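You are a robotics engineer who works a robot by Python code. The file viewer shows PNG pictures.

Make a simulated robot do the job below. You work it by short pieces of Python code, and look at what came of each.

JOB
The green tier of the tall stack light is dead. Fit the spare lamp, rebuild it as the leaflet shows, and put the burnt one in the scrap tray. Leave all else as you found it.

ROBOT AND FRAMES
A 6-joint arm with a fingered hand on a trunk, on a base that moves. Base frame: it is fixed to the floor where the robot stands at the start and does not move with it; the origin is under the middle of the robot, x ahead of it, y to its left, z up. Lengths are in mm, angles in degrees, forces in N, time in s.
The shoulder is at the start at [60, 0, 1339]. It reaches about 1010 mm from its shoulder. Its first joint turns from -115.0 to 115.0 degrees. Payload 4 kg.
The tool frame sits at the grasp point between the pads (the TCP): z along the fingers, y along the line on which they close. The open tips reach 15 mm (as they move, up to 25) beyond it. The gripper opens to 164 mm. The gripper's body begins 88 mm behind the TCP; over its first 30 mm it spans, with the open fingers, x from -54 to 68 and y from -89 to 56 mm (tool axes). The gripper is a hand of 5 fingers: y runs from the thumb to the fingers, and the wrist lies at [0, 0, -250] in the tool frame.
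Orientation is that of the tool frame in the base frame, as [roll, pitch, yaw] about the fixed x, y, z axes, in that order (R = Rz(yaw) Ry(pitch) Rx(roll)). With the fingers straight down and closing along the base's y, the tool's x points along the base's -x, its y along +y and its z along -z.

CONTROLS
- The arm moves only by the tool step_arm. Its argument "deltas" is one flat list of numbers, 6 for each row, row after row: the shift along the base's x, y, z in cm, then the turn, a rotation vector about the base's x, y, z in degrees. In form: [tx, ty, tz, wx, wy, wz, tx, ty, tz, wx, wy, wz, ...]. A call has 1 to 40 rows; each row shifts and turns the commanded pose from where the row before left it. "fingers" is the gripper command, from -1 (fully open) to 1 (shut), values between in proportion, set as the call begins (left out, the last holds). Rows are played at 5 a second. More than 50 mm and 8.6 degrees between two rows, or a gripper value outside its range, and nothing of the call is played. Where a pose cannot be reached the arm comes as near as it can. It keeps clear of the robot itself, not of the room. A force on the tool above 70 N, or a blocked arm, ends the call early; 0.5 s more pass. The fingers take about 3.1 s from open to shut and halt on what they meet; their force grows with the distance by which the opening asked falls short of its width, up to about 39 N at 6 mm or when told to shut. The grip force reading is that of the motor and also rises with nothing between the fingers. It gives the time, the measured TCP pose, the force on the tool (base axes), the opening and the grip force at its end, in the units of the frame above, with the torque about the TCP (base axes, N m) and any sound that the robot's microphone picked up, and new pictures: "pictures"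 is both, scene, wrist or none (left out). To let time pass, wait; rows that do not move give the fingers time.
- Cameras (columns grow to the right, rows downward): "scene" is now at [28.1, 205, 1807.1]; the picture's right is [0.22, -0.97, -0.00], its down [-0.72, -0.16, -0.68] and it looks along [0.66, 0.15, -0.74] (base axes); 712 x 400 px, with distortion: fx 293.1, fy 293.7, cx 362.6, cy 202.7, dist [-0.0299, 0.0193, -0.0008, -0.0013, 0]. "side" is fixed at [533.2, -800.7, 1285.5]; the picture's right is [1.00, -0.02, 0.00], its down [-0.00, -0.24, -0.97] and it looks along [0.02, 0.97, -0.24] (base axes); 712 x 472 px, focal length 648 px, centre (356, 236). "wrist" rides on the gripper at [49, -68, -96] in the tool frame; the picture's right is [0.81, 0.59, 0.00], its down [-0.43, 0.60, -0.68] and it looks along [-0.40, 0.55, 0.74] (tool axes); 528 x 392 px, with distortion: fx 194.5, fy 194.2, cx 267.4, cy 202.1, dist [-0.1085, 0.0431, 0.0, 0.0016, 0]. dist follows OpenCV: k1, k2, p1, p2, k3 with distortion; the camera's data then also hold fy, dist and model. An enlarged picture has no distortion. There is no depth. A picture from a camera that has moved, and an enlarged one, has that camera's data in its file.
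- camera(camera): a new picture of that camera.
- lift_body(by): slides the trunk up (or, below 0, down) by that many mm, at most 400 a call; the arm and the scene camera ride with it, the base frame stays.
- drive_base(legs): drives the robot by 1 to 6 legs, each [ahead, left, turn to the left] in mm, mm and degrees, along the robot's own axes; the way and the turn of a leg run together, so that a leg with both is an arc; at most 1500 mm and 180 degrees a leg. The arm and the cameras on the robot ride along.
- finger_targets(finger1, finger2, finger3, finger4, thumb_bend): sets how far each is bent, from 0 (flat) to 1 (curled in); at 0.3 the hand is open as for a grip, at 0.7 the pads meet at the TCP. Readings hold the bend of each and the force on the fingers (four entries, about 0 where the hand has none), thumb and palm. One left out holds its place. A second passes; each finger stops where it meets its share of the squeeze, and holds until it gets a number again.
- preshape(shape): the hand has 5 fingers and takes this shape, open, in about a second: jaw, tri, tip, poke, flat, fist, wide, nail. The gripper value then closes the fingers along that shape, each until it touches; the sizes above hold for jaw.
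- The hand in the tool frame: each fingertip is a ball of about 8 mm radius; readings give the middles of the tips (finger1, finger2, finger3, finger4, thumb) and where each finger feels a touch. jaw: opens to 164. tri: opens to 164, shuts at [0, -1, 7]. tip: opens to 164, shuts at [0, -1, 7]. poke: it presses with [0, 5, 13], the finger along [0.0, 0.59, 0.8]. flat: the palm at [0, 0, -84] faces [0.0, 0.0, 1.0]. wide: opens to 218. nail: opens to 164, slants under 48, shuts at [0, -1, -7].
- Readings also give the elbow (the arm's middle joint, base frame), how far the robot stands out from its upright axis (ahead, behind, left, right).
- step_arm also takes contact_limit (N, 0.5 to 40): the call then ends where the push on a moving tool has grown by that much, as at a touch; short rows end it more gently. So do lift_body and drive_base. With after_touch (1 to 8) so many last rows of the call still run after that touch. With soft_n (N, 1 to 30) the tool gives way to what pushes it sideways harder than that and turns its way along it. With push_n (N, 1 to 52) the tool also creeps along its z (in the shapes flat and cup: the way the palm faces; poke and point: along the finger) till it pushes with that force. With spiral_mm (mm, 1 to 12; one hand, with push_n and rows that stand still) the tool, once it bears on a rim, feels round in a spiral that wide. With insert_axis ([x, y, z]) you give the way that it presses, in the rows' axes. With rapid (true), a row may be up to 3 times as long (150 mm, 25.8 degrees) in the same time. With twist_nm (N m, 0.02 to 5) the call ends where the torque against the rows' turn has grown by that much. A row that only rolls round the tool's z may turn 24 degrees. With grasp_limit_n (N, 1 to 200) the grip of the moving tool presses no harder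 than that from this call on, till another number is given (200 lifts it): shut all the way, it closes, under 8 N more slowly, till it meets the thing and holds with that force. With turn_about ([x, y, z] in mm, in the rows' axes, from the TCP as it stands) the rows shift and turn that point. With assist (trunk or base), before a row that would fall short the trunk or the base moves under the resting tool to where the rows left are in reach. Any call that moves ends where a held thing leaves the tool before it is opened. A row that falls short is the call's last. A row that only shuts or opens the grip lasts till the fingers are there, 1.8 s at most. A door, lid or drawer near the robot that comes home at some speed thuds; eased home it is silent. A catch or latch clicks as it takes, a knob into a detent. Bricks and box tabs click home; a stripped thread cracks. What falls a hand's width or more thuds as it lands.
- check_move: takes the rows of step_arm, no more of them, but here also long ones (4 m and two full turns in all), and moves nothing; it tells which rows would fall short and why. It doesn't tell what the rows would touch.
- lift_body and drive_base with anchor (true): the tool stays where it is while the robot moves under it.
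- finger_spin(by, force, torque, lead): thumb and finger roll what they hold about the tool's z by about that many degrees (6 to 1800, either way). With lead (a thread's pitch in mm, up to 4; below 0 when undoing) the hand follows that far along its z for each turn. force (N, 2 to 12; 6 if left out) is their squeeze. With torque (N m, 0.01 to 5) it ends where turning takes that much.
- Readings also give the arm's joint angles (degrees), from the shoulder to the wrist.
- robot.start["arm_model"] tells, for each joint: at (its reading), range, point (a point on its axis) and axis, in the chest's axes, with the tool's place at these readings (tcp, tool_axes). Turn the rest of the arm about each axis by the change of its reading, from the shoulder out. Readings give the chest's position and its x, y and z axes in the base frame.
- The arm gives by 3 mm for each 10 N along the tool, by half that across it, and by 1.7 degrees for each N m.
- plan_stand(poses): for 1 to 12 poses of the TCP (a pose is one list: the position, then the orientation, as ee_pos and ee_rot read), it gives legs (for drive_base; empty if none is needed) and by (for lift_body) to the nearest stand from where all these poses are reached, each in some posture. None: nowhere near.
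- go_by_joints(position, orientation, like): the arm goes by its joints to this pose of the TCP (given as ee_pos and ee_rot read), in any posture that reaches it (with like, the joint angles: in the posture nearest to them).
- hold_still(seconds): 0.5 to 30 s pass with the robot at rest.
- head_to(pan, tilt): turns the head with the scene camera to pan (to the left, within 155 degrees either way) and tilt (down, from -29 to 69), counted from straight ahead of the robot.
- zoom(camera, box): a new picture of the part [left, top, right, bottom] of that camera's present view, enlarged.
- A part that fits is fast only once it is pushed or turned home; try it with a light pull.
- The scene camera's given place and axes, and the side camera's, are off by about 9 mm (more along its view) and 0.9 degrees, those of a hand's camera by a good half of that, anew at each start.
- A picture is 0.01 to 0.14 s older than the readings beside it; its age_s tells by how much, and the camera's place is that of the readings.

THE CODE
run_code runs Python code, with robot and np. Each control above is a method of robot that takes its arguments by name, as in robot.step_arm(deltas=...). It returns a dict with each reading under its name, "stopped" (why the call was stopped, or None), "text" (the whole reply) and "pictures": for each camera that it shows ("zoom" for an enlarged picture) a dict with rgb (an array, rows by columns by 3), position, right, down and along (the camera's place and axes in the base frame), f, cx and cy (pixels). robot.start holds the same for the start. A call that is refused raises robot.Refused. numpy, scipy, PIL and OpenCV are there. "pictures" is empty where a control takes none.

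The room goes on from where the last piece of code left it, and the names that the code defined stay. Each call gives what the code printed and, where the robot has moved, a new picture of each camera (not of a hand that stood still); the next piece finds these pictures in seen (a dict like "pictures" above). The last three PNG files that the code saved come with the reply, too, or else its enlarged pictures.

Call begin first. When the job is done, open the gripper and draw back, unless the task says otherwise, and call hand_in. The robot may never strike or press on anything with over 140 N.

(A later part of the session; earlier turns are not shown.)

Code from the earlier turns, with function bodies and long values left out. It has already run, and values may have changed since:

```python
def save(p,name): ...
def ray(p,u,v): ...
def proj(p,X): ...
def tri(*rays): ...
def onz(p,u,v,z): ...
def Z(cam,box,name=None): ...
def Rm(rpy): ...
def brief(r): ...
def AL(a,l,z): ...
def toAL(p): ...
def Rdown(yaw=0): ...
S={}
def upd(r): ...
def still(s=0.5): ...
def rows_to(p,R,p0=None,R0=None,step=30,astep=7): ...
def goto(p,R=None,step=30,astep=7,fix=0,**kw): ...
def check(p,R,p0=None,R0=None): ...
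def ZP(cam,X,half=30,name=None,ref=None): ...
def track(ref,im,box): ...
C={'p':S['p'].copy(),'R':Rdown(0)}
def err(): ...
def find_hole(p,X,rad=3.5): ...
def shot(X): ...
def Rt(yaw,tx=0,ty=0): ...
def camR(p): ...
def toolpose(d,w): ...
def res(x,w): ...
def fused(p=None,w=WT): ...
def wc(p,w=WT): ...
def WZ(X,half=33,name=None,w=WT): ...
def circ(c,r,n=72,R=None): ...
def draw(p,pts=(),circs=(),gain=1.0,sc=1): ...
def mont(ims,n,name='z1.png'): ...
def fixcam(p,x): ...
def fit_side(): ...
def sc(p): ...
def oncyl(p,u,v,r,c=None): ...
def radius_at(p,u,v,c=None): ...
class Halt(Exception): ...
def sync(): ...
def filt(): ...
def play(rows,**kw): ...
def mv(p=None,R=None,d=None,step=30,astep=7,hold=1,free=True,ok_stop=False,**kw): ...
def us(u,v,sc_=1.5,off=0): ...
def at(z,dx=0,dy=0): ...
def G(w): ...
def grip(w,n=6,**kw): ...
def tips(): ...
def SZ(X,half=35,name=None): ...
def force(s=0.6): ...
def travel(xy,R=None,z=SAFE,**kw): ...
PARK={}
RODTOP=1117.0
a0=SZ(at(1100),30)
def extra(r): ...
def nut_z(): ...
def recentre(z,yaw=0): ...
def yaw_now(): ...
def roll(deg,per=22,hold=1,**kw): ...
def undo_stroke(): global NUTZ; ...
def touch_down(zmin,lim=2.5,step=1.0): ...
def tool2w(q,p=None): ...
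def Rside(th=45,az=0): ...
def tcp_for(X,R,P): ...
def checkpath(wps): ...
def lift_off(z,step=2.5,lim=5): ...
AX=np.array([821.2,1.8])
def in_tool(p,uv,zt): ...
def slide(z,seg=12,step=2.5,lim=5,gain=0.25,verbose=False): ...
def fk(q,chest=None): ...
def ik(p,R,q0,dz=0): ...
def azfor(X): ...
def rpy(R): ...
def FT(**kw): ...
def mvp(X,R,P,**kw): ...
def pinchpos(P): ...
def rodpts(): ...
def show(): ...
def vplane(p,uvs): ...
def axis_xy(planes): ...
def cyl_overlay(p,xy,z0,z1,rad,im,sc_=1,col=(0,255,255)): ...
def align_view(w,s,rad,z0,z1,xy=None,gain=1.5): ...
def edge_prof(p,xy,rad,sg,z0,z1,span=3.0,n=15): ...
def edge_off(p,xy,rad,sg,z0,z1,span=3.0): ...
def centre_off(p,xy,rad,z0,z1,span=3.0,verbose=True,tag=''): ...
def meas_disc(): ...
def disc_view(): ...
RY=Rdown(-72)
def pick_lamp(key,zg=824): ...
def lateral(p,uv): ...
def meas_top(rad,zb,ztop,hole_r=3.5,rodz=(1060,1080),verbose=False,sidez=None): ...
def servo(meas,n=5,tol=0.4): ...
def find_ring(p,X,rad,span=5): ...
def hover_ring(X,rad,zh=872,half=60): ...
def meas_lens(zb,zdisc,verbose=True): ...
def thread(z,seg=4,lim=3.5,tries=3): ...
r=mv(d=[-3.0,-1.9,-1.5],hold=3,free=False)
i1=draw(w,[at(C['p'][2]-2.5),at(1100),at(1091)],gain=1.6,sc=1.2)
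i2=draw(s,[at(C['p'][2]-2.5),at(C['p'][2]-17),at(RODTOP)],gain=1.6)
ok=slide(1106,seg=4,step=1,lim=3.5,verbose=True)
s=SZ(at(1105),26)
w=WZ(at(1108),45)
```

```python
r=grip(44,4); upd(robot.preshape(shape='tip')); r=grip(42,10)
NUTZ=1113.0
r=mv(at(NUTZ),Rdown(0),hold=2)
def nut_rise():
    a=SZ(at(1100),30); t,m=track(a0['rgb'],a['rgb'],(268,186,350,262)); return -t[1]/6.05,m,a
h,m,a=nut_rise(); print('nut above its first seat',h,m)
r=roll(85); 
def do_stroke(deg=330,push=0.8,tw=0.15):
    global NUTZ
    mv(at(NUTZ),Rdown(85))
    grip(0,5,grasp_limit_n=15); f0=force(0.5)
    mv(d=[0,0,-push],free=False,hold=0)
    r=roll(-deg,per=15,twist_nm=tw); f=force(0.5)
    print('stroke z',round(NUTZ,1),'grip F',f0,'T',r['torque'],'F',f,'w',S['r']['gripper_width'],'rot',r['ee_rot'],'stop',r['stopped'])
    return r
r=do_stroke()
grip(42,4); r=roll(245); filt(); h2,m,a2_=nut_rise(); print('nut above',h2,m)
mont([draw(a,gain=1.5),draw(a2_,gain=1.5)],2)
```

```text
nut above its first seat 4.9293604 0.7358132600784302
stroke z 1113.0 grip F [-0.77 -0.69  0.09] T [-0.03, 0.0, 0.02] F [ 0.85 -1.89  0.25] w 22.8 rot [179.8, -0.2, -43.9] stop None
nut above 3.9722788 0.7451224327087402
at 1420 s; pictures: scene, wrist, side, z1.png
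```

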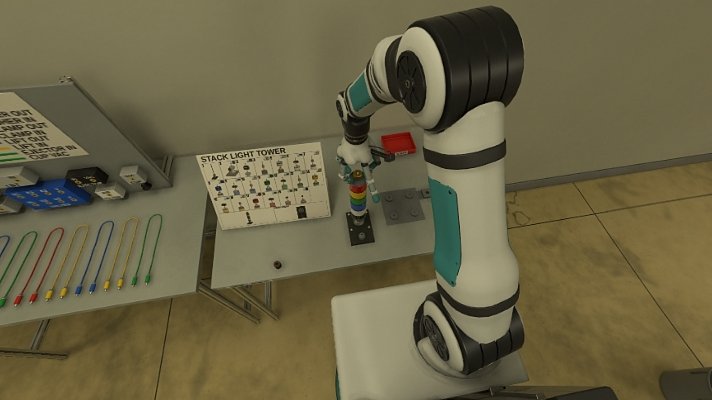

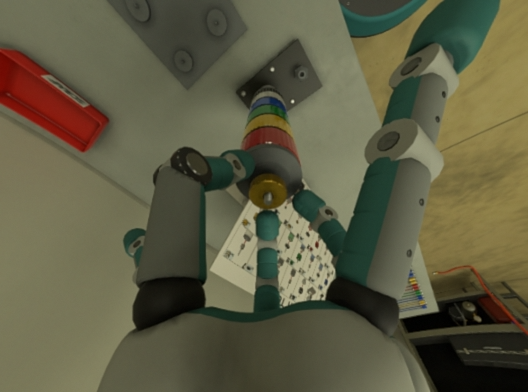

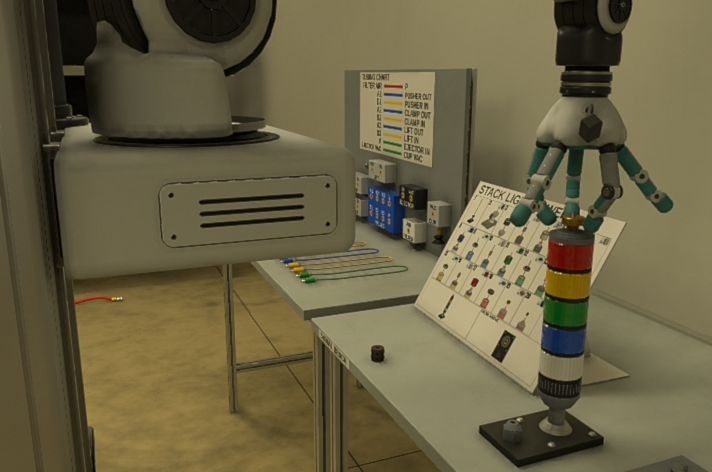

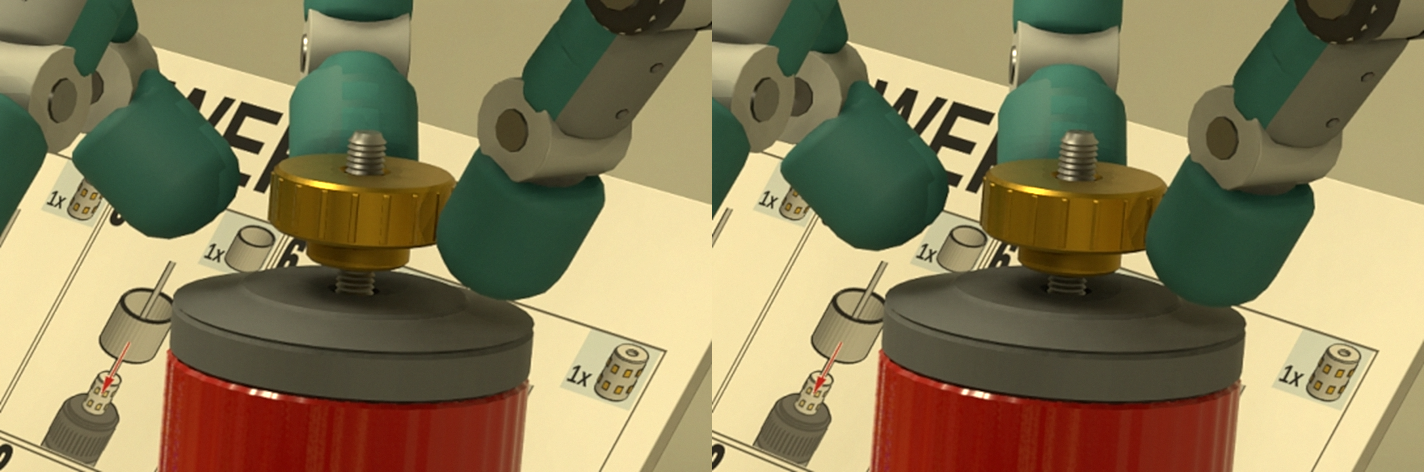

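```python
for i in range(3):
    NUTZ-=0.92; r=roll(85); r=do_stroke()
    assert not r['stopped']
    grip(42,4); r=roll(245); filt(); h,m,a=nut_rise(); print('nut above',h,m)
mont([draw(a0,gain=1.5),draw(a,gain=1.5)],2)
```

```text
stroke z 1112.1 grip F [-0.57 -0.17  0.24] T [-0.02, 0.01, 0.04] F [ 0.06 -1.69 -0.02] w 22.4 rot [179.5, 0.1, -43.8] stop None
nut above 3.129802 0.8093656301498413
stroke z 1111.2 grip F [ 0.64 -1.31 -0.08] T [0.01, 0.04, 0.02] F [-0.22 -1.28  0.12] w 21.9 rot [179.8, -0.1, -43.9] stop None
nut above 2.2748988 0.837012767791748
stroke z 1110.2 grip F [-0.94  0.17 -0.33] T [0.04, -0.05, 0.01] F [ 0.7  -0.7   0.01] w 24.7 rot [179.7, 0.0, -43.7] stop None
nut above 1.366852 0.9374229311943054
at 1468 s; pictures: scene, wrist, side, z1.png
```

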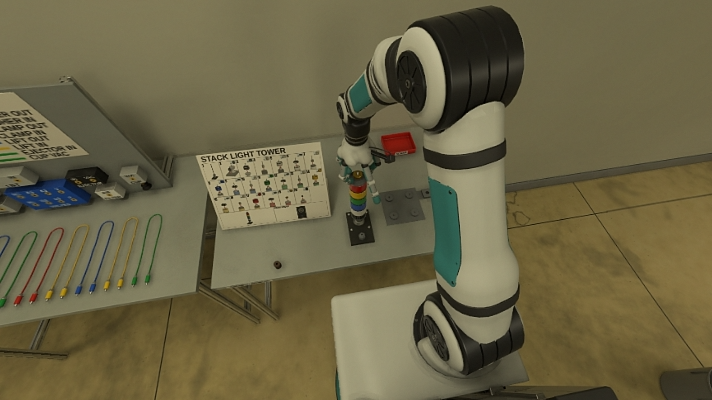

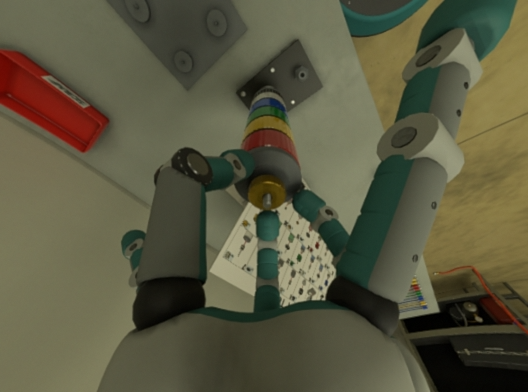

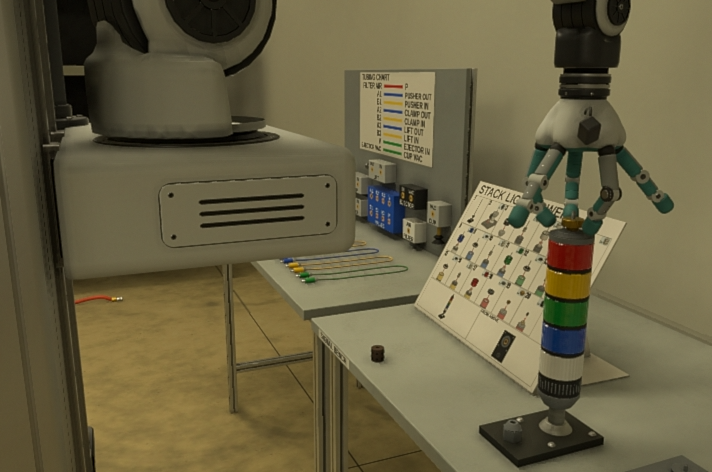

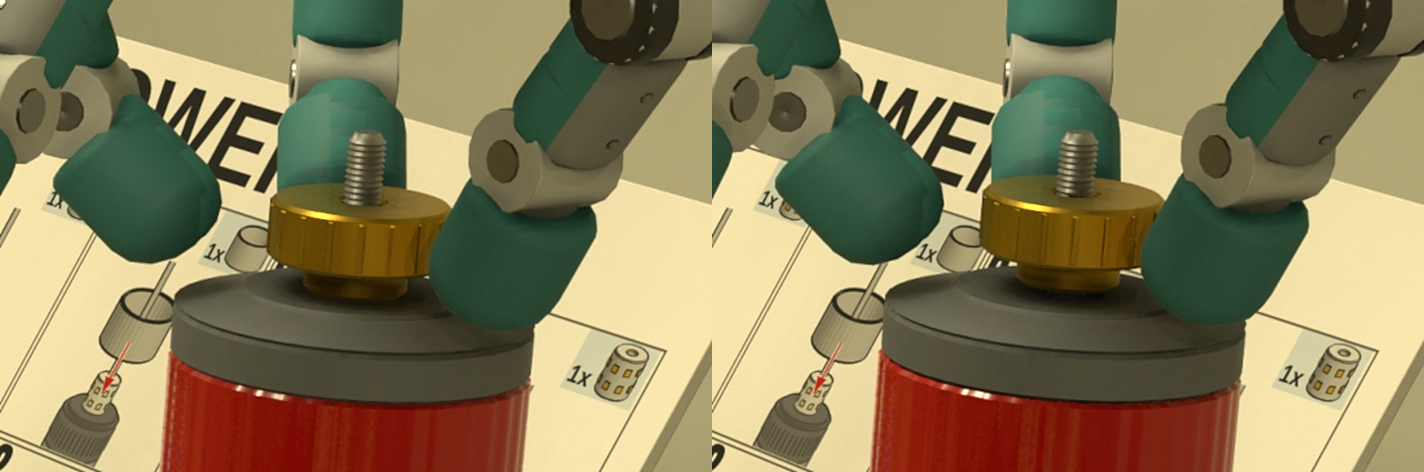

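```python
NUTZ-=0.92; r=roll(85); r=do_stroke(); assert not r['stopped']
grip(42,4); r=roll(245); filt(); h,m,a=nut_rise(); print('nut above',h,m)
NUTZ=1108.3; r=roll(85); mv(at(NUTZ),Rdown(85)); r=grip(0,6,grasp_limit_n=25); print(brief(r),force())
def tz(n=4): return float(np.mean([still(0.5)['torque'][2] for i in range(n)]))
ang=0
while ang<320:
    stp=20 if ang<60 else 10
    r=roll(-stp,per=5,twist_nm=0.3); ang+=stp; t=tz(3); print(ang,round(t,3),r['ee_rot'][2],S['r']['wrist_force'],r['stopped'])
    if t>0.16 or r['stopped']: break
```

```text
stroke z 1109.3 grip F [ 1.6  -0.85  0.24] T [0.01, -0.01, 0.04] F [ 1.14 -1.53  0.14] w 23.3 rot [179.6, 0.2, -43.9] stop None
nut above 0.48006672 0.9533157348632812
t=1487.0 pos=[ 822.3    1.5 1108.8] rot=[179.8  -0.2 -74. ] F=[-1.2  0.1  0.7] T=[0.03 0.04 0.02] w=24.2 ff=18.5 fF=[0.0, 8.1, 10.6, 0.0, 14.9, 0.0] stop=None [-0.52  0.38 -0.01]
20 0.053 -93.9 [0.7, -1.0, -0.2] None
40 0.037 -113.6 [0.9, -2.7, -0.5] None
60 -0.003 -133.9 [0.0, -1.8, 0.0] None
70 0.037 -143.9 [1.7, -1.6, 0.6] None
80 0.03 -153.9 [1.3, -1.8, -3.2] None
90 0.03 -163.7 [1.7, -2.9, -3.1] None
100 0.033 -174.1 [1.6, -4.0, -0.4] None
110 0.053 176.3 [-0.2, -0.8, -0.2] None
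120 0.047 166.2 [0.5, -2.2, -3.3] None
130 0.053 156.3 [0.1, -1.0, -2.5] None
140 0.057 146.3 [2.9, -1.8, -1.5] None
150 0.06 136.4 [3.0, -1.2, 0.7] None
160 0.063 126.4 [1.7, -3.2, 0.1] None
170 0.097 116.1 [1.6, -3.9, -0.2] None
180 0.09 106.3 [0.5, -1.3, -0.5] None
190 0.09 96.4 [1.1, -3.7, -0.3] None
200 0.103 86.3 [0.6, -1.3, -2.2] None
210 0.123 76.4 [-2.8, -1.6, -2.1] None
220 0.13 66.4 [0.6, -3.6, -2.5] None
230 0.127 56.4 [-0.7, -4.9, -0.6] None
240 0.127 46.4 [0.3, -2.2, -1.6] None
250 0.18 36.4 [0.4, -3.9, -0.2] None
at 1545 s; pictures: scene, wrist, side, 1410_zoom.png
```

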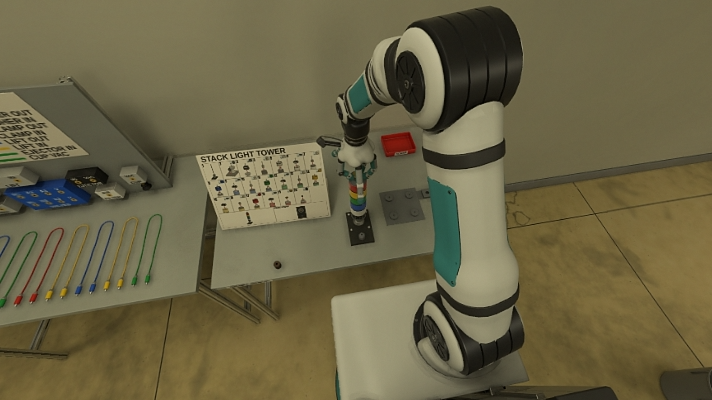

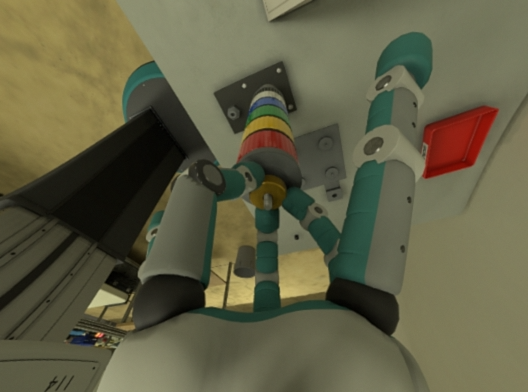

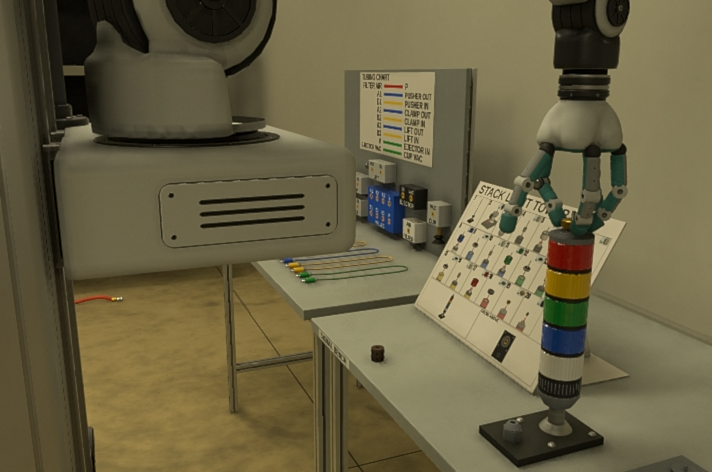

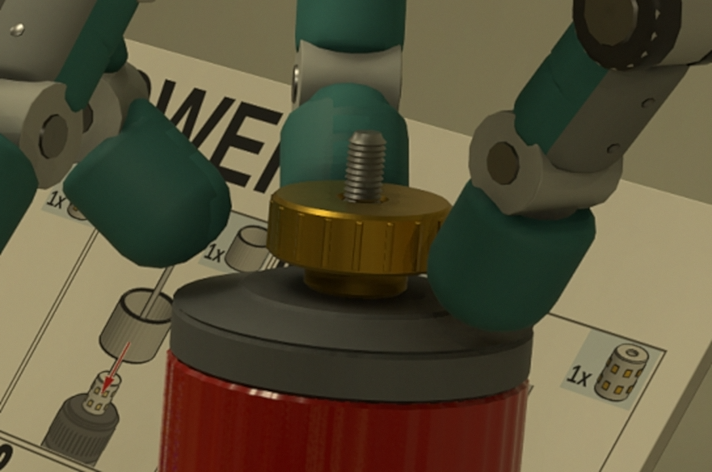

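```python
print('torque',tz(8))
r=roll(3,per=3); r=mv(d=[0,0,2.5],free=False); print('pull',force(1.0)); r=mv(d=[0,0,-2.5],free=False)
grip(42,4); r=roll(-yaw_now() if abs(yaw_now())<179 else 162); filt(); print(brief(r)); r=mv(at(1108),Rdown(0),hold=2)
h,m,a=nut_rise(); print('nut above first seat',h,m,'lid',track(a0['rgb'],a['rgb'],(165,300,420,410)))
mont([draw(a0,gain=1.5),draw(a,gain=1.5)],2)
```

```text
torque 0.14875
pull [ 0.67 -2.37 -4.09]
t=1558.1 pos=[ 820.9    2.2 1107.9] rot=[-179.8    0.1 -158.8] F=[ 0.3 -0.7  0.9] T=[ 0.04 -0.01  0.02] w=43.1 ff=0.1 fF=[0.1, 0.1, 0.0, 0.0, 0.1, 0.0] stop=None
nut above first seat -0.101139285 0.960915207862854 lid (array([-0.39,  1.07], dtype=float32), 0.8329845070838928)
at 1559 s; pictures: scene, wrist, side, z1.png
```

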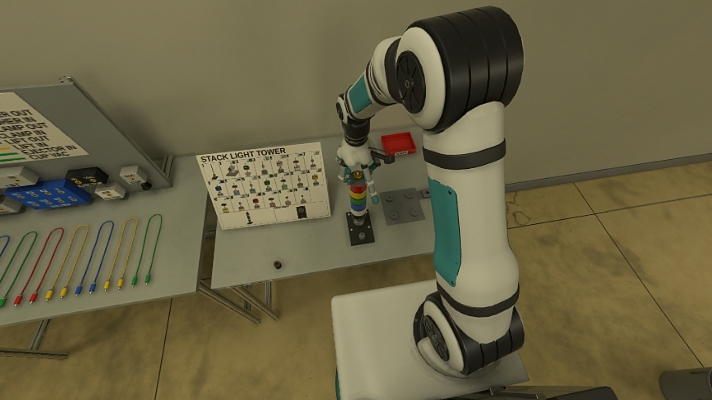

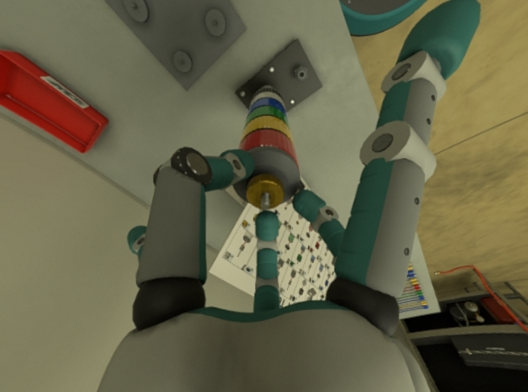

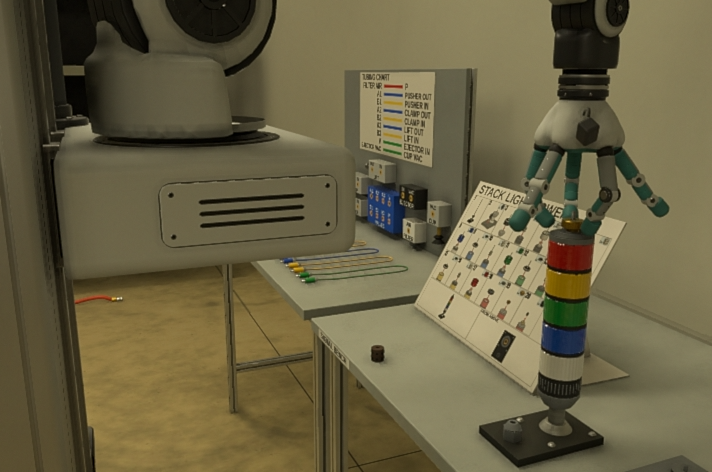

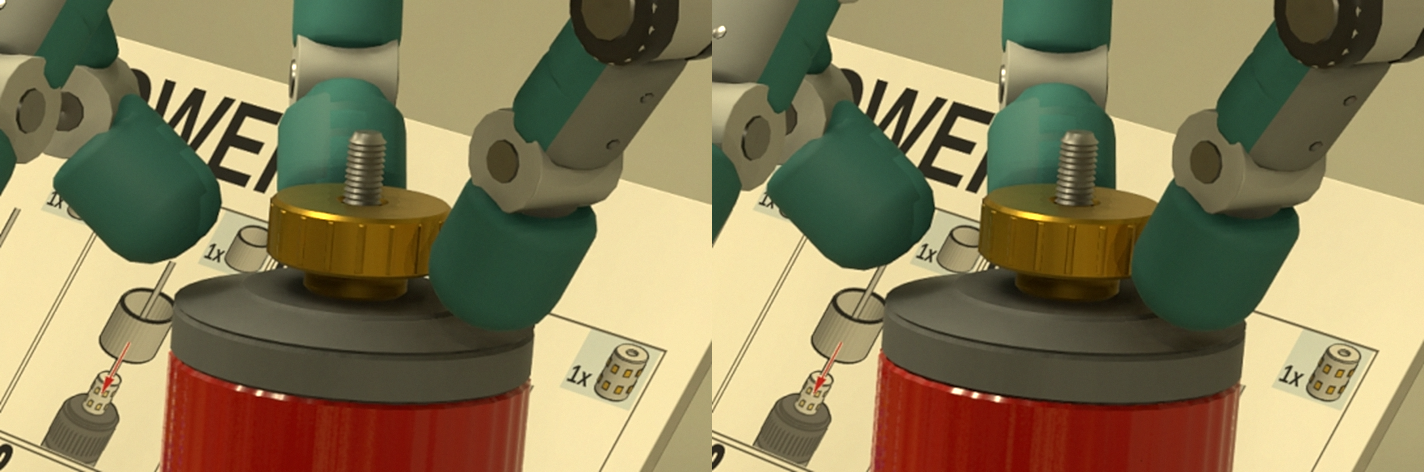

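```python
r=mv(at(1160),step=5); upd(robot.preshape(shape='jaw')); r=grip(50,10)
X=PARK['cap']; travel(X,RY); mv(np.r_[X[:2],858],hold=2)
b=WZ(X-[0,0,4],26); mont([draw(b,[X],[(X,4),(X-[0,0,2.4],7.5)],gain=2,sc=1.4)],1)
```

```text
at 1574 s; pictures: scene, wrist, side, z1.png
```

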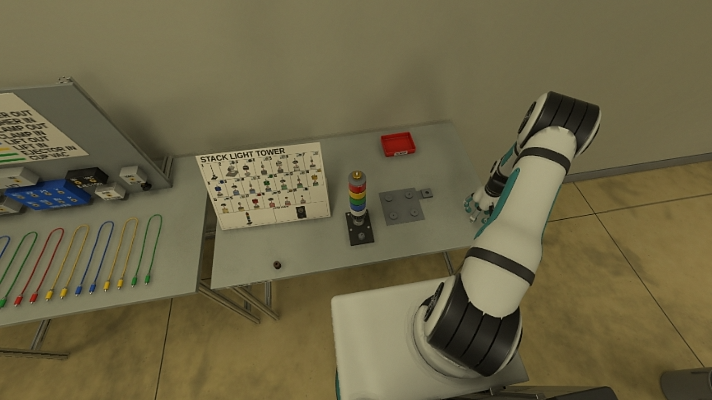

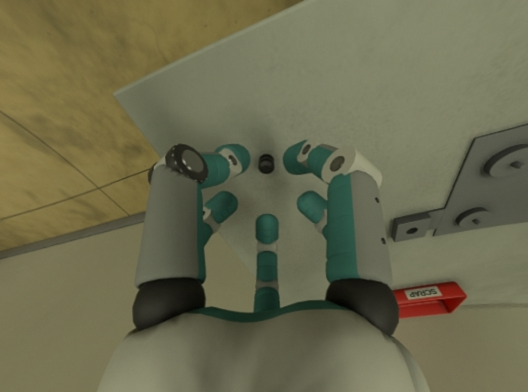

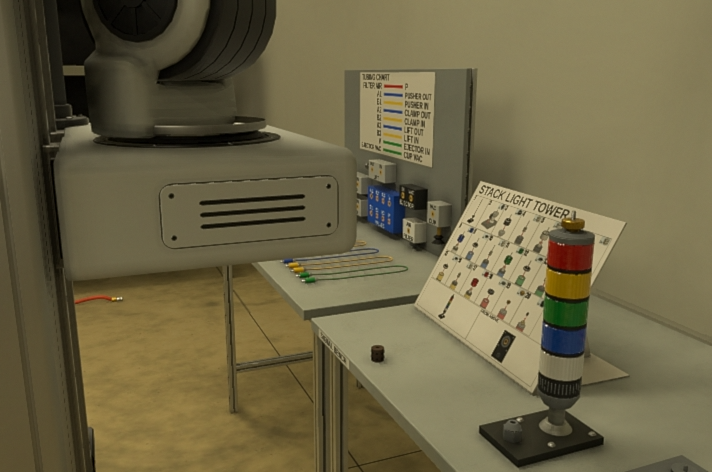

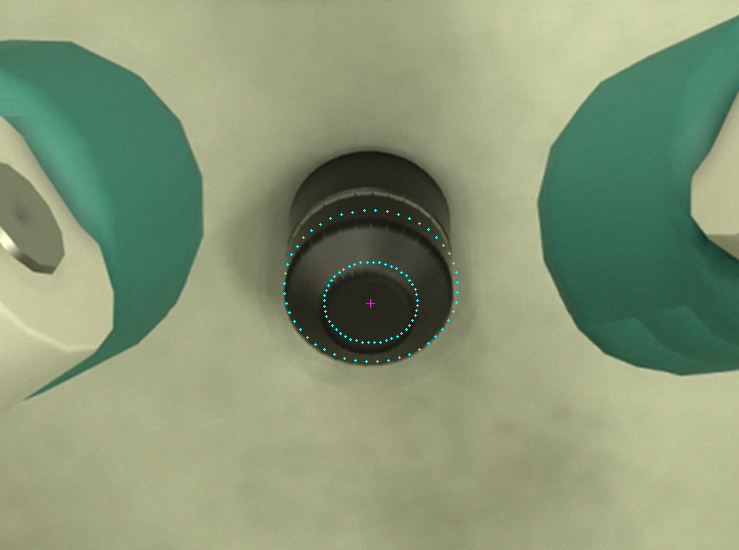

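```python
print(S['p'],rpy(S['R']),C['p'],PARK)
```

```text
[ 920.4 -441.5  859.5] [-180.0, 0.200000000000013, 129.3] [ 922.11 -442.04  858.22] {'cap': array([ 922.4 , -442.13,  815.4 ]), 'nut': array([1060.67, -329.47,  814.  ]), 'red': array([ 819.39, -325.98,  832.  ]), 'redlamp': array([ 947.46, -341.86,  824.  ]), 'yellow': array([1072.71, -152.4 ,    0.  ]), 'yellamp': array([725.62, 109.15, 824.  ]), 'green': array([ 766.73, -190.39,  832.  ]), 'burnt': array([587.94, 249.27, 824.  ])}
at 1574 s; pictures: none, as the robot has not moved
```

```python
X=np.array([923.0,-442.3,815.4])
b=WZ(X-[0,0,5],30)
s=SZ(X,40)
mont([draw(b,[X],[(X,7.5),(X-[0,0,15.4],7.5)],gain=1.3),draw(s,[X,X-[0,0,15.4]],gain=1.3)],2)
print(b['rgb'].shape,s['rgb'].shape, tips(), S['r']['opening'] if 'opening' in S['r'] else S['r'].keys())
```

```text
(393, 528, 3) (472, 712, 3) [[ 30.8 -10.7   6.7]
 [ 20.2  27.3   6.7]
 [-20.1  27.4   6.6]
 [-31.2 -10.6   7. ]
 [  0.3 -32.8   6.8]] dict_keys(['stopped', 'text', 'time', 'ee_pos', 'ee_rot', 'wrist_force', 'mean force', 'torque', 'gripper_width', 'finger_force', 'shape', 'bend', 'finger forces', 'fingertips', 'joint angles', 'elbow', "joints allow a turn about the tool's z of", 'trunk travel left (down, up)', 'robot x, y, heading', 'stands out', 'chest position', 'chest axes', 'head pan, tilt', 'pictures'])
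at 1574 s; pictures: z1.png
```

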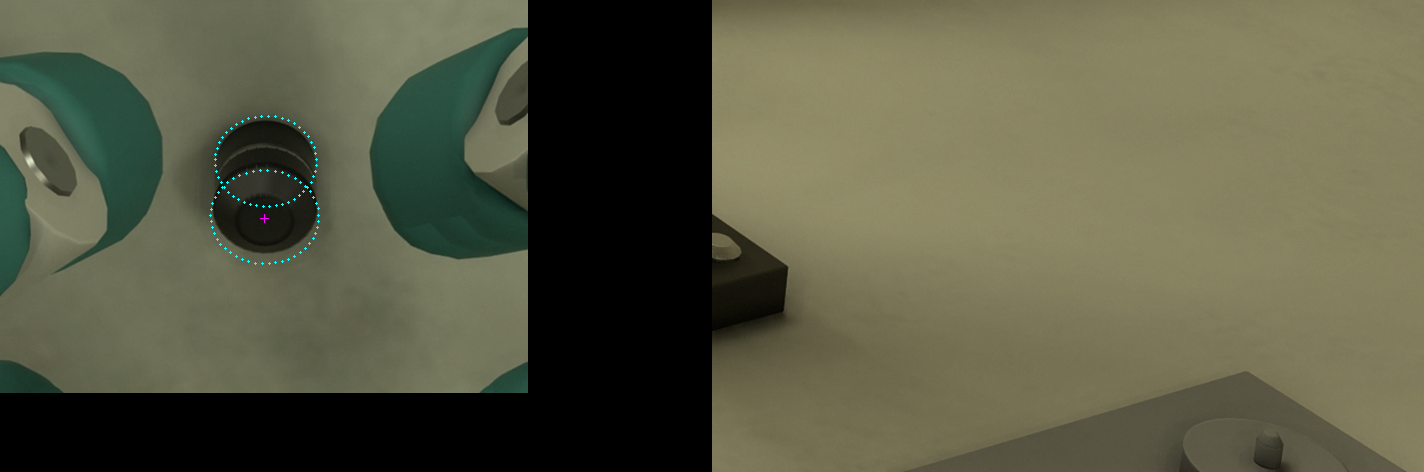

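```python
grip(34,3)
mv([923.0,-442.3,835],step=8,hold=1)
mv([923.0,-442.3,816.3],step=3,hold=2,contact_limit=3)
print(brief(S['r']))
r=grip(0,9,grasp_limit_n=10); print(brief(r)); print(tips(),tips().mean(0),r['finger forces'],force())
b=WZ(S['p']-[0,0,8],30)
mont([draw(b,[X],[(X,7.5),(X-[0,0,15.4],7.5)],gain=1.5)],1)
```

```text
t=1579.0 pos=[ 923.4 -442.9  816.2] rot=[-180.     0.2  129.3] F=[ 0.4 -0.5  0.3] T=[ 0.02 -0.02  0.  ] w=33.9 ff=0.1 fF=[0.0, 0.0, 0.0, 0.1, 0.1, 0.1] stop=None
t=1581.8 pos=[ 923.5 -442.8  816.7] rot=[179.9   0.1 129.3] F=[-0.4  0.4  1.8] T=[0.03 0.01 0.01] w=7.3 ff=7.8 fF=[8.2, 10.1, 8.6, 6.3, 9.1, 0.1] stop=None
[[ 10.6  -3.4   7.3]
 [  8.   10.1   7.2]
 [ -8.3  12.6   7. ]
 [-12.9  -4.7   5.5]
 [  0.6 -12.5   6.9]] [-0.4   0.42  6.78] [8.2, 10.1, 8.6, 6.3, 9.1, 0.1] [0.29 0.29 1.08]
at 1582 s; pictures: scene, wrist, side, z1.png
```

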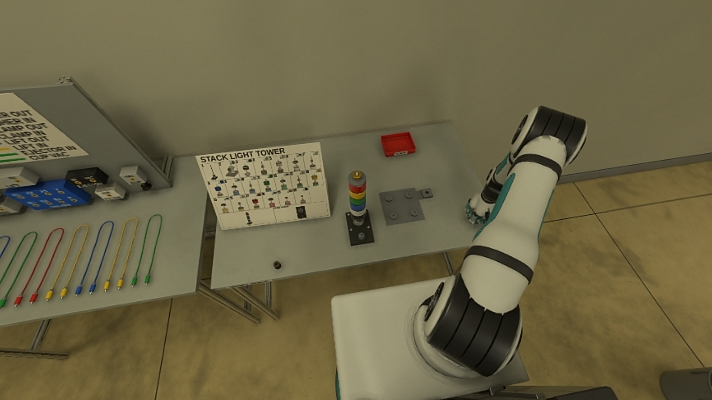

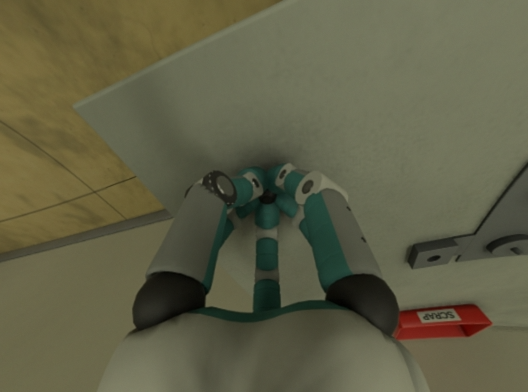

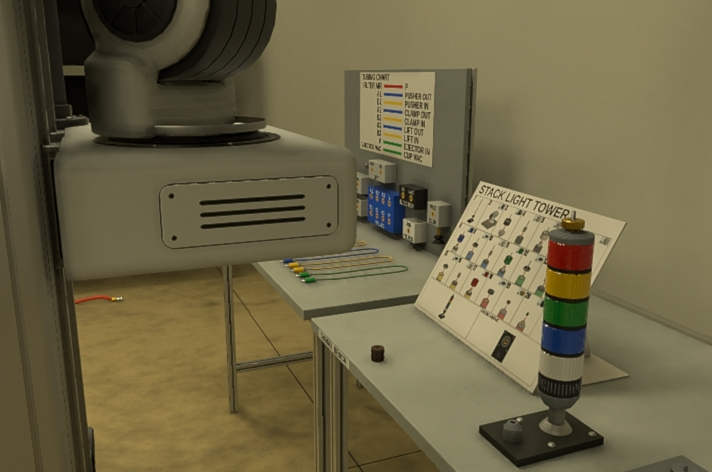

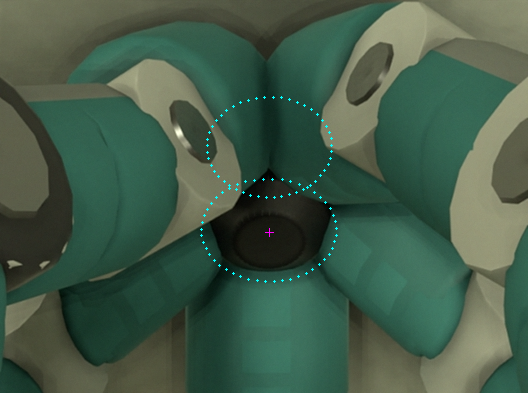

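```python
b0=b
mv(d=[0,0,20],step=3); print(brief(S['r']))
b1=WZ(S['p']+[0,0,-8],30)
travel(AX,RY); 
mv(at(1145),step=8,hold=2); print(brief(S['r']),tips())
b2=WZ(S['p']+[0,0,-8],30)
s2=SZ(at(1128),28)
mont([draw(b1,gain=1.5),draw(b2,gain=1.5),draw(s2,[S['p'],S['p']-[0,0,16.6],at(1117)],gain=1.3)],3)
```

```text
t=1584.4 pos=[ 923.9 -442.6  835.6] rot=[-180.     0.2  129.3] F=[ 0.1  0.6 -0.3] T=[0.02 0.02 0.01] w=7.4 ff=8.2 fF=[8.1, 9.3, 8.7, 6.2, 9.2, 0.0] stop=None
t=1593.6 pos=[ 819.9    1.  1145.4] rot=[179.9  -0.2 129.3] F=[ 0.8 -0.8  1.3] T=[ 0.01  0.03 -0.02] w=6.9 ff=8.9 fF=[8.1, 10.0, 9.2, 6.9, 8.7, 0.0] stop=None [[ 10.6  -2.3   6.8]
 [  8.1  10.9   7.4]
 [ -7.4  11.7   6.8]
 [-12.9  -4.7   5.5]
 [  0.  -12.1   6.9]]
at 1594 s; pictures: scene, wrist, side
```

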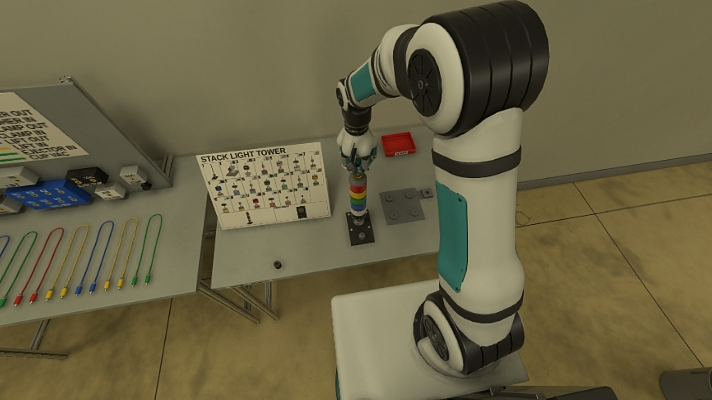

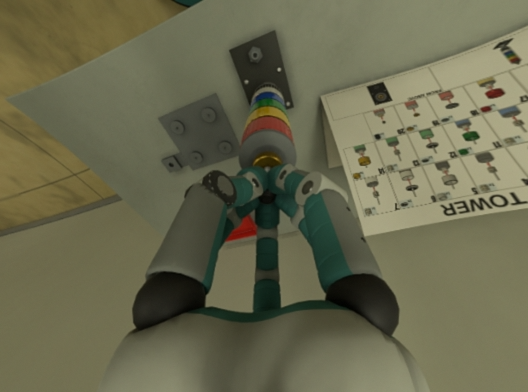

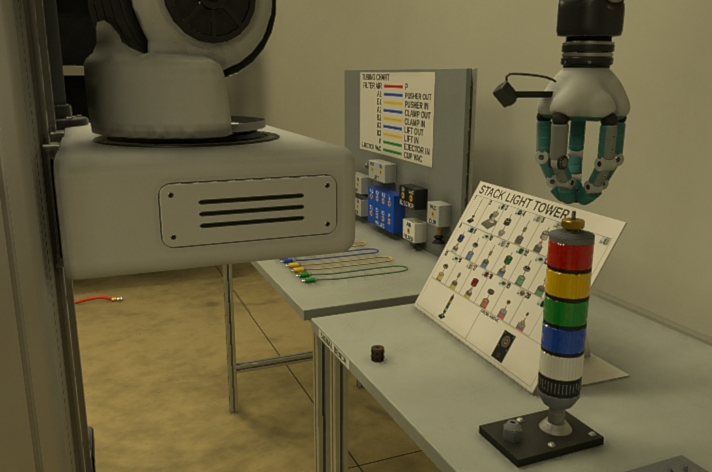

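View z1.png

```text
The path z1.png is not an absolute path, it should start with `/`. Maybe you meant /z1.png?
```

```python
import os; print(os.getcwd())
mont([draw(b1,gain=1.5),draw(b2,gain=1.5),draw(s2,[S['p'],S['p']-[0,0,16.6],at(1117)],gain=1.3)],3,'z2.png')
```

```text
/workdir/runs/start0
at 1594 s; pictures: none, as the robot has not moved
```

View /workdir/runs/start0/z2.png

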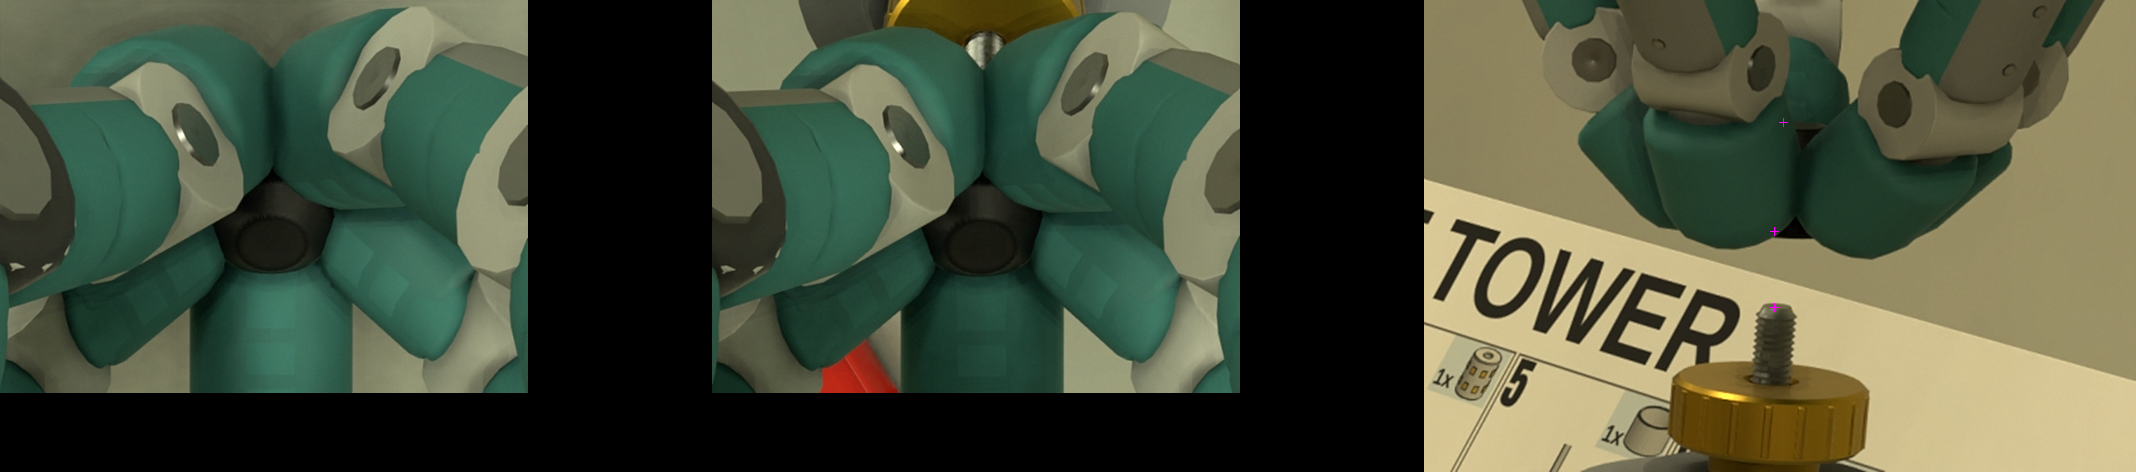

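```python
for b_,uv in [(b0,(268.5,241)),(b1,(272,243)),(b2,(981-712,245))]:
    print(in_tool(b_,uv,1.2))
print(C['p'],S['p'],AX, C['R'].apply([1,0,0]),C['R'].apply([0,1,0]))
mont([draw(b2,[at(1117),at(1105)],gain=1.5,sc=2)],1,'z3.png')
```

```text
[-0.63  1.62  1.2 ]
[-0.45  1.66  1.2 ]
[-0.56  1.23  1.2 ]
[ 821.01    1.68 1145.06] [ 819.9    1.  1145.4] [821.2   1.8] [-0.63  0.77  0.  ] [0.77 0.63 0.  ]
at 1594 s; pictures: z3.png
```

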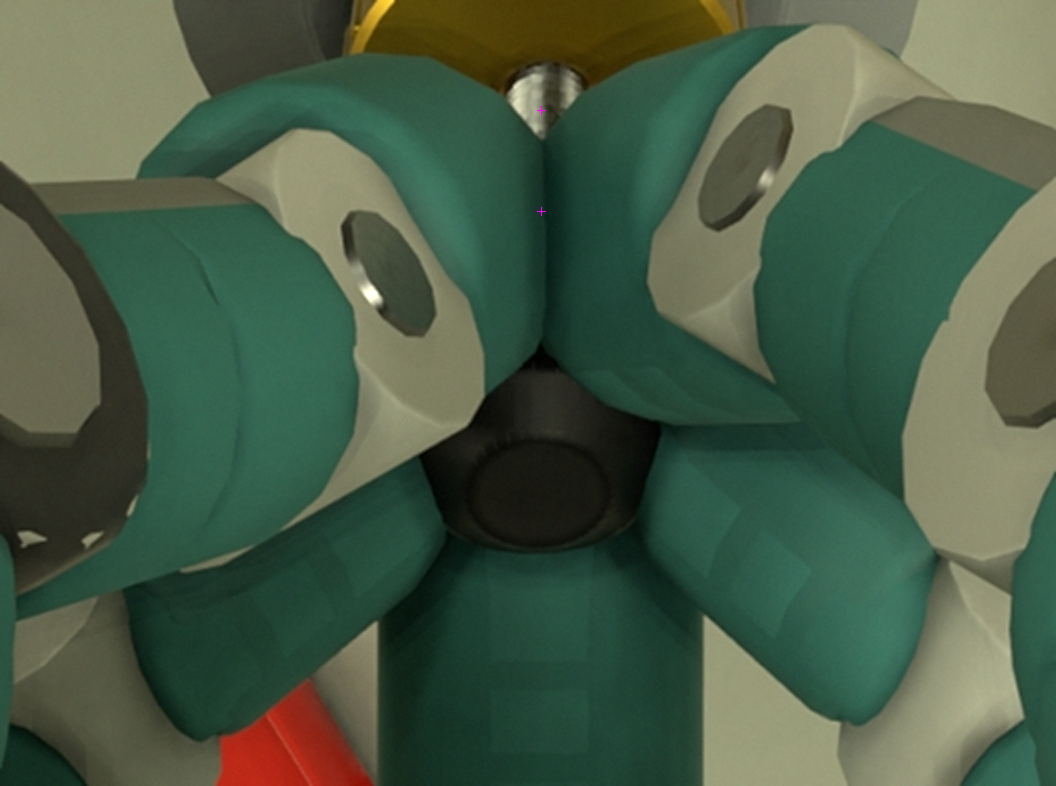

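```python
mv([820.1,1.3,1137],step=3,hold=2); print(brief(S['r']),force())
sA=SZ(at(1120),25)
ok=slide(1127.5,seg=3,step=1,lim=3,verbose=True); print(ok,brief(S['r']),force(1.0))
sB=SZ(at(1120),25); bB=WZ(S['p']+[0,0,-8],30)
mont([draw(sA,gain=1.3),draw(sB,gain=1.3),draw(bB,gain=1.5)],3,'z4.png')
```

```text
t=1594.7 pos=[ 819.8    0.7 1137.3] rot=[179.9  -0.2 129.3] F=[0.3 0.3 0.4] T=[0.01 0.   0.01] w=6.9 ff=8.6 fF=[8.0, 9.9, 9.2, 6.8, 8.8, 0.1] stop=None [ 0.02 -0.23 -0.2 ]
[ 820.06    1.21 1137.04] [-0.25 -0.25 -0.11]
[ 820.06    1.21 1134.04] [-0.27 -0.1   0.07]
[ 820.06    1.21 1131.04] [1.08 1.   1.45]
[ 820.33    1.46 1128.04] [0.15 1.14 0.23]
True t=1602.2 pos=[ 820.7    1.6 1127.5] rot=[179.9  -0.2 129.3] F=[-0.1 -0.4 -0.5] T=[-0.01  0.01 -0.03] w=6.8 ff=6.6 fF=[7.0, 8.1, 7.9, 6.5, 7.3, 0.1] stop=None [-0.07  0.12  0.01]
at 1603 s; pictures: scene, wrist, side
```

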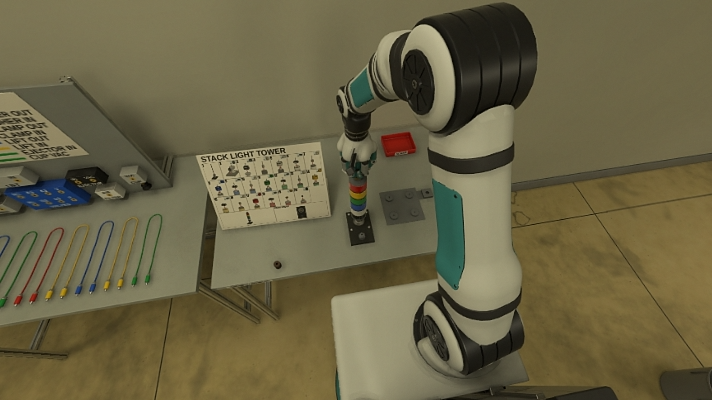

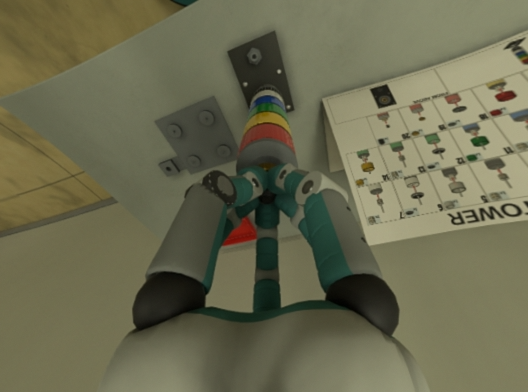

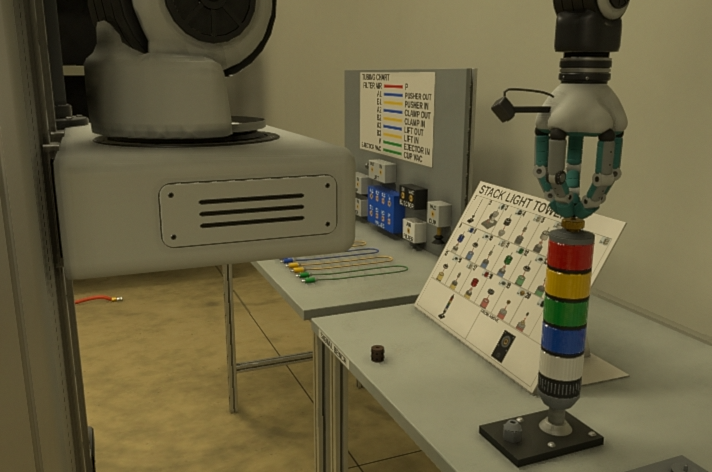

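View /workdir/runs/start0/z4.png

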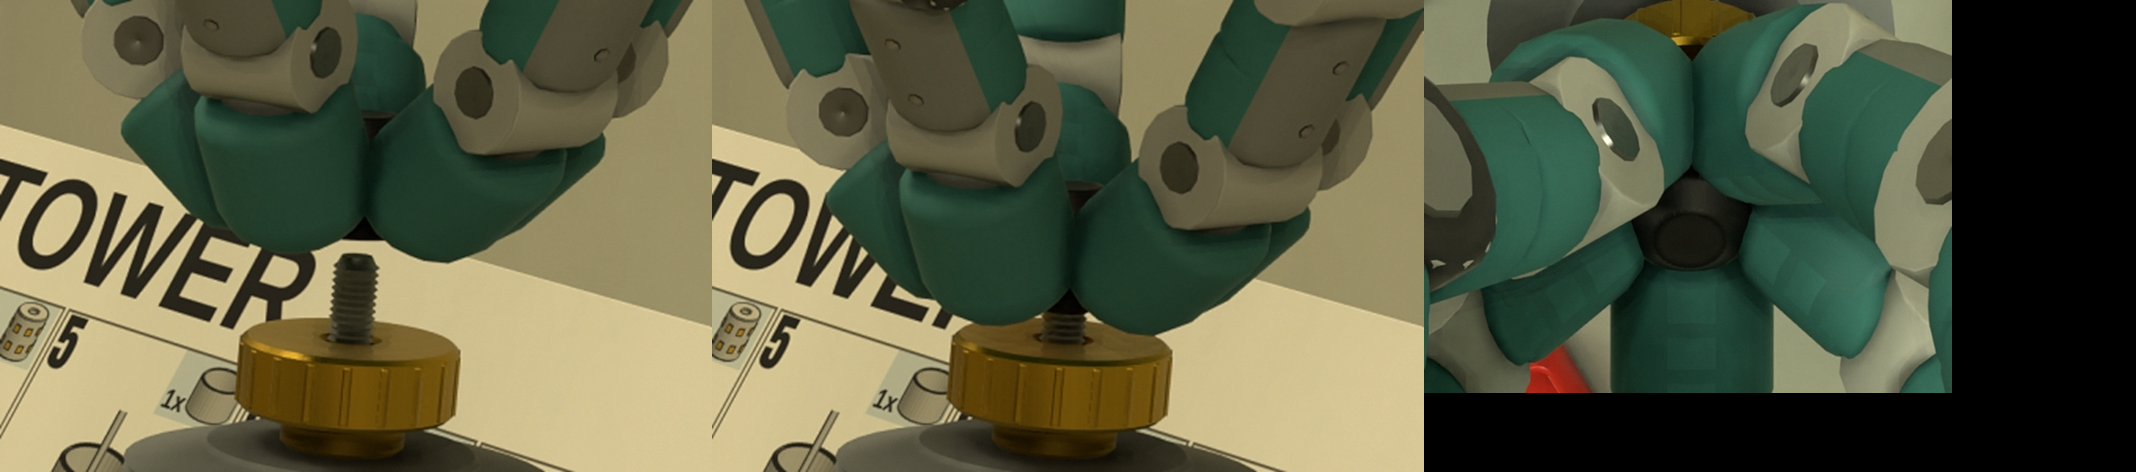

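```python
print(S['r']['text'][:600])
for k in range(8):
    r=mv(d=[0,0,-0.7],step=0.7,hold=3,free=False,contact_limit=8,ok_stop=True)
    f=force(0.6); print(C['p'],S['p'],f,r['stopped'],[l for l in r['text'].split('\n') if 'sound' in l.lower() or 'click' in l.lower()], S['r']['gripper_width'])
    if f[2]>9 or r['stopped']: break
sB=SZ(at(1120),25); bB=WZ(S['p']+[0,0,-8],30)
mont([draw(sB,gain=1.3),draw(bB,gain=1.5)],2,'z5.png')
```

```text
time: 1603.2
ee_pos: [820.7, 1.6, 1127.5]
ee_rot: [179.9, -0.2, 129.3]
wrist_force: [0.9, -1.1, 0.7]
mean force: [-0.07, 0.12, 0.01]
torque: [0.06, -0.03, -0.01]
gripper_width: 7.1
finger_force: 6.5
shape: jaw
bend: [0.68, 0.67, 0.67, 0.68, 0.69]
finger forces: [7.2, 7.9, 8.0, 6.5, 8.1, 0.0]
fingertips: [[10.9, -3.0, 6.7], [7.2, 10.2, 7.0], [-7.4, 11.7, 6.8], [-12.9, -4.7, 5.5], [0.0, -12.6, 7.6]]
touch: [[5.6, -2.0, 6.9], [3.8, 5.7, 6.8], [-5.0, 6.8, 6.8], [-8.2, -2.1, 6.5], [0.2, -5.9, 6.7]]
joint angles: [-12.0, 25.2, 0.0, 110.8, 0.2, 43.8, -6.4]
elbow: [558.6, -168.4, 1639.9]
trunk travel 
[ 820.33    1.75 1126.8 ] [ 820.2    2.8 1126.1] [ 0.41 -0.15  0.03] None [] 6.2
[ 820.33    1.75 1126.1 ] [ 820.8    3.1 1126.1] [-0.89 -1.14  0.13] None [] 5.4
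[ 820.33    1.75 1125.4 ] [ 819.9    2.3 1125.6] [-0.37 -1.18  0.75] None [] 7.1
[ 820.33    1.75 1124.7 ] [ 820.1    2.1 1125.1] [-0.86 -1.22  2.1 ] None [] 8.2
[ 820.33    1.75 1124.  ] [ 819.1    1.7 1125.7] [-0.82 -0.06  4.92] None [] 7.4
[ 820.33    1.75 1123.3 ] [ 819.     1.8 1125.7] [-1.08 -1.82  5.16] None [] 7.4
[ 820.33    1.75 1122.6 ] [ 819.     1.8 1125.5] [-0.9  -1.97  7.03] None [] 7.4
[ 820.33    1.75 1121.9 ] [ 819.     1.8 1125.5] [-0.9  -2.05  6.97] None [] 7.4
at 1618 s; pictures: scene, wrist, side, z5.png
```

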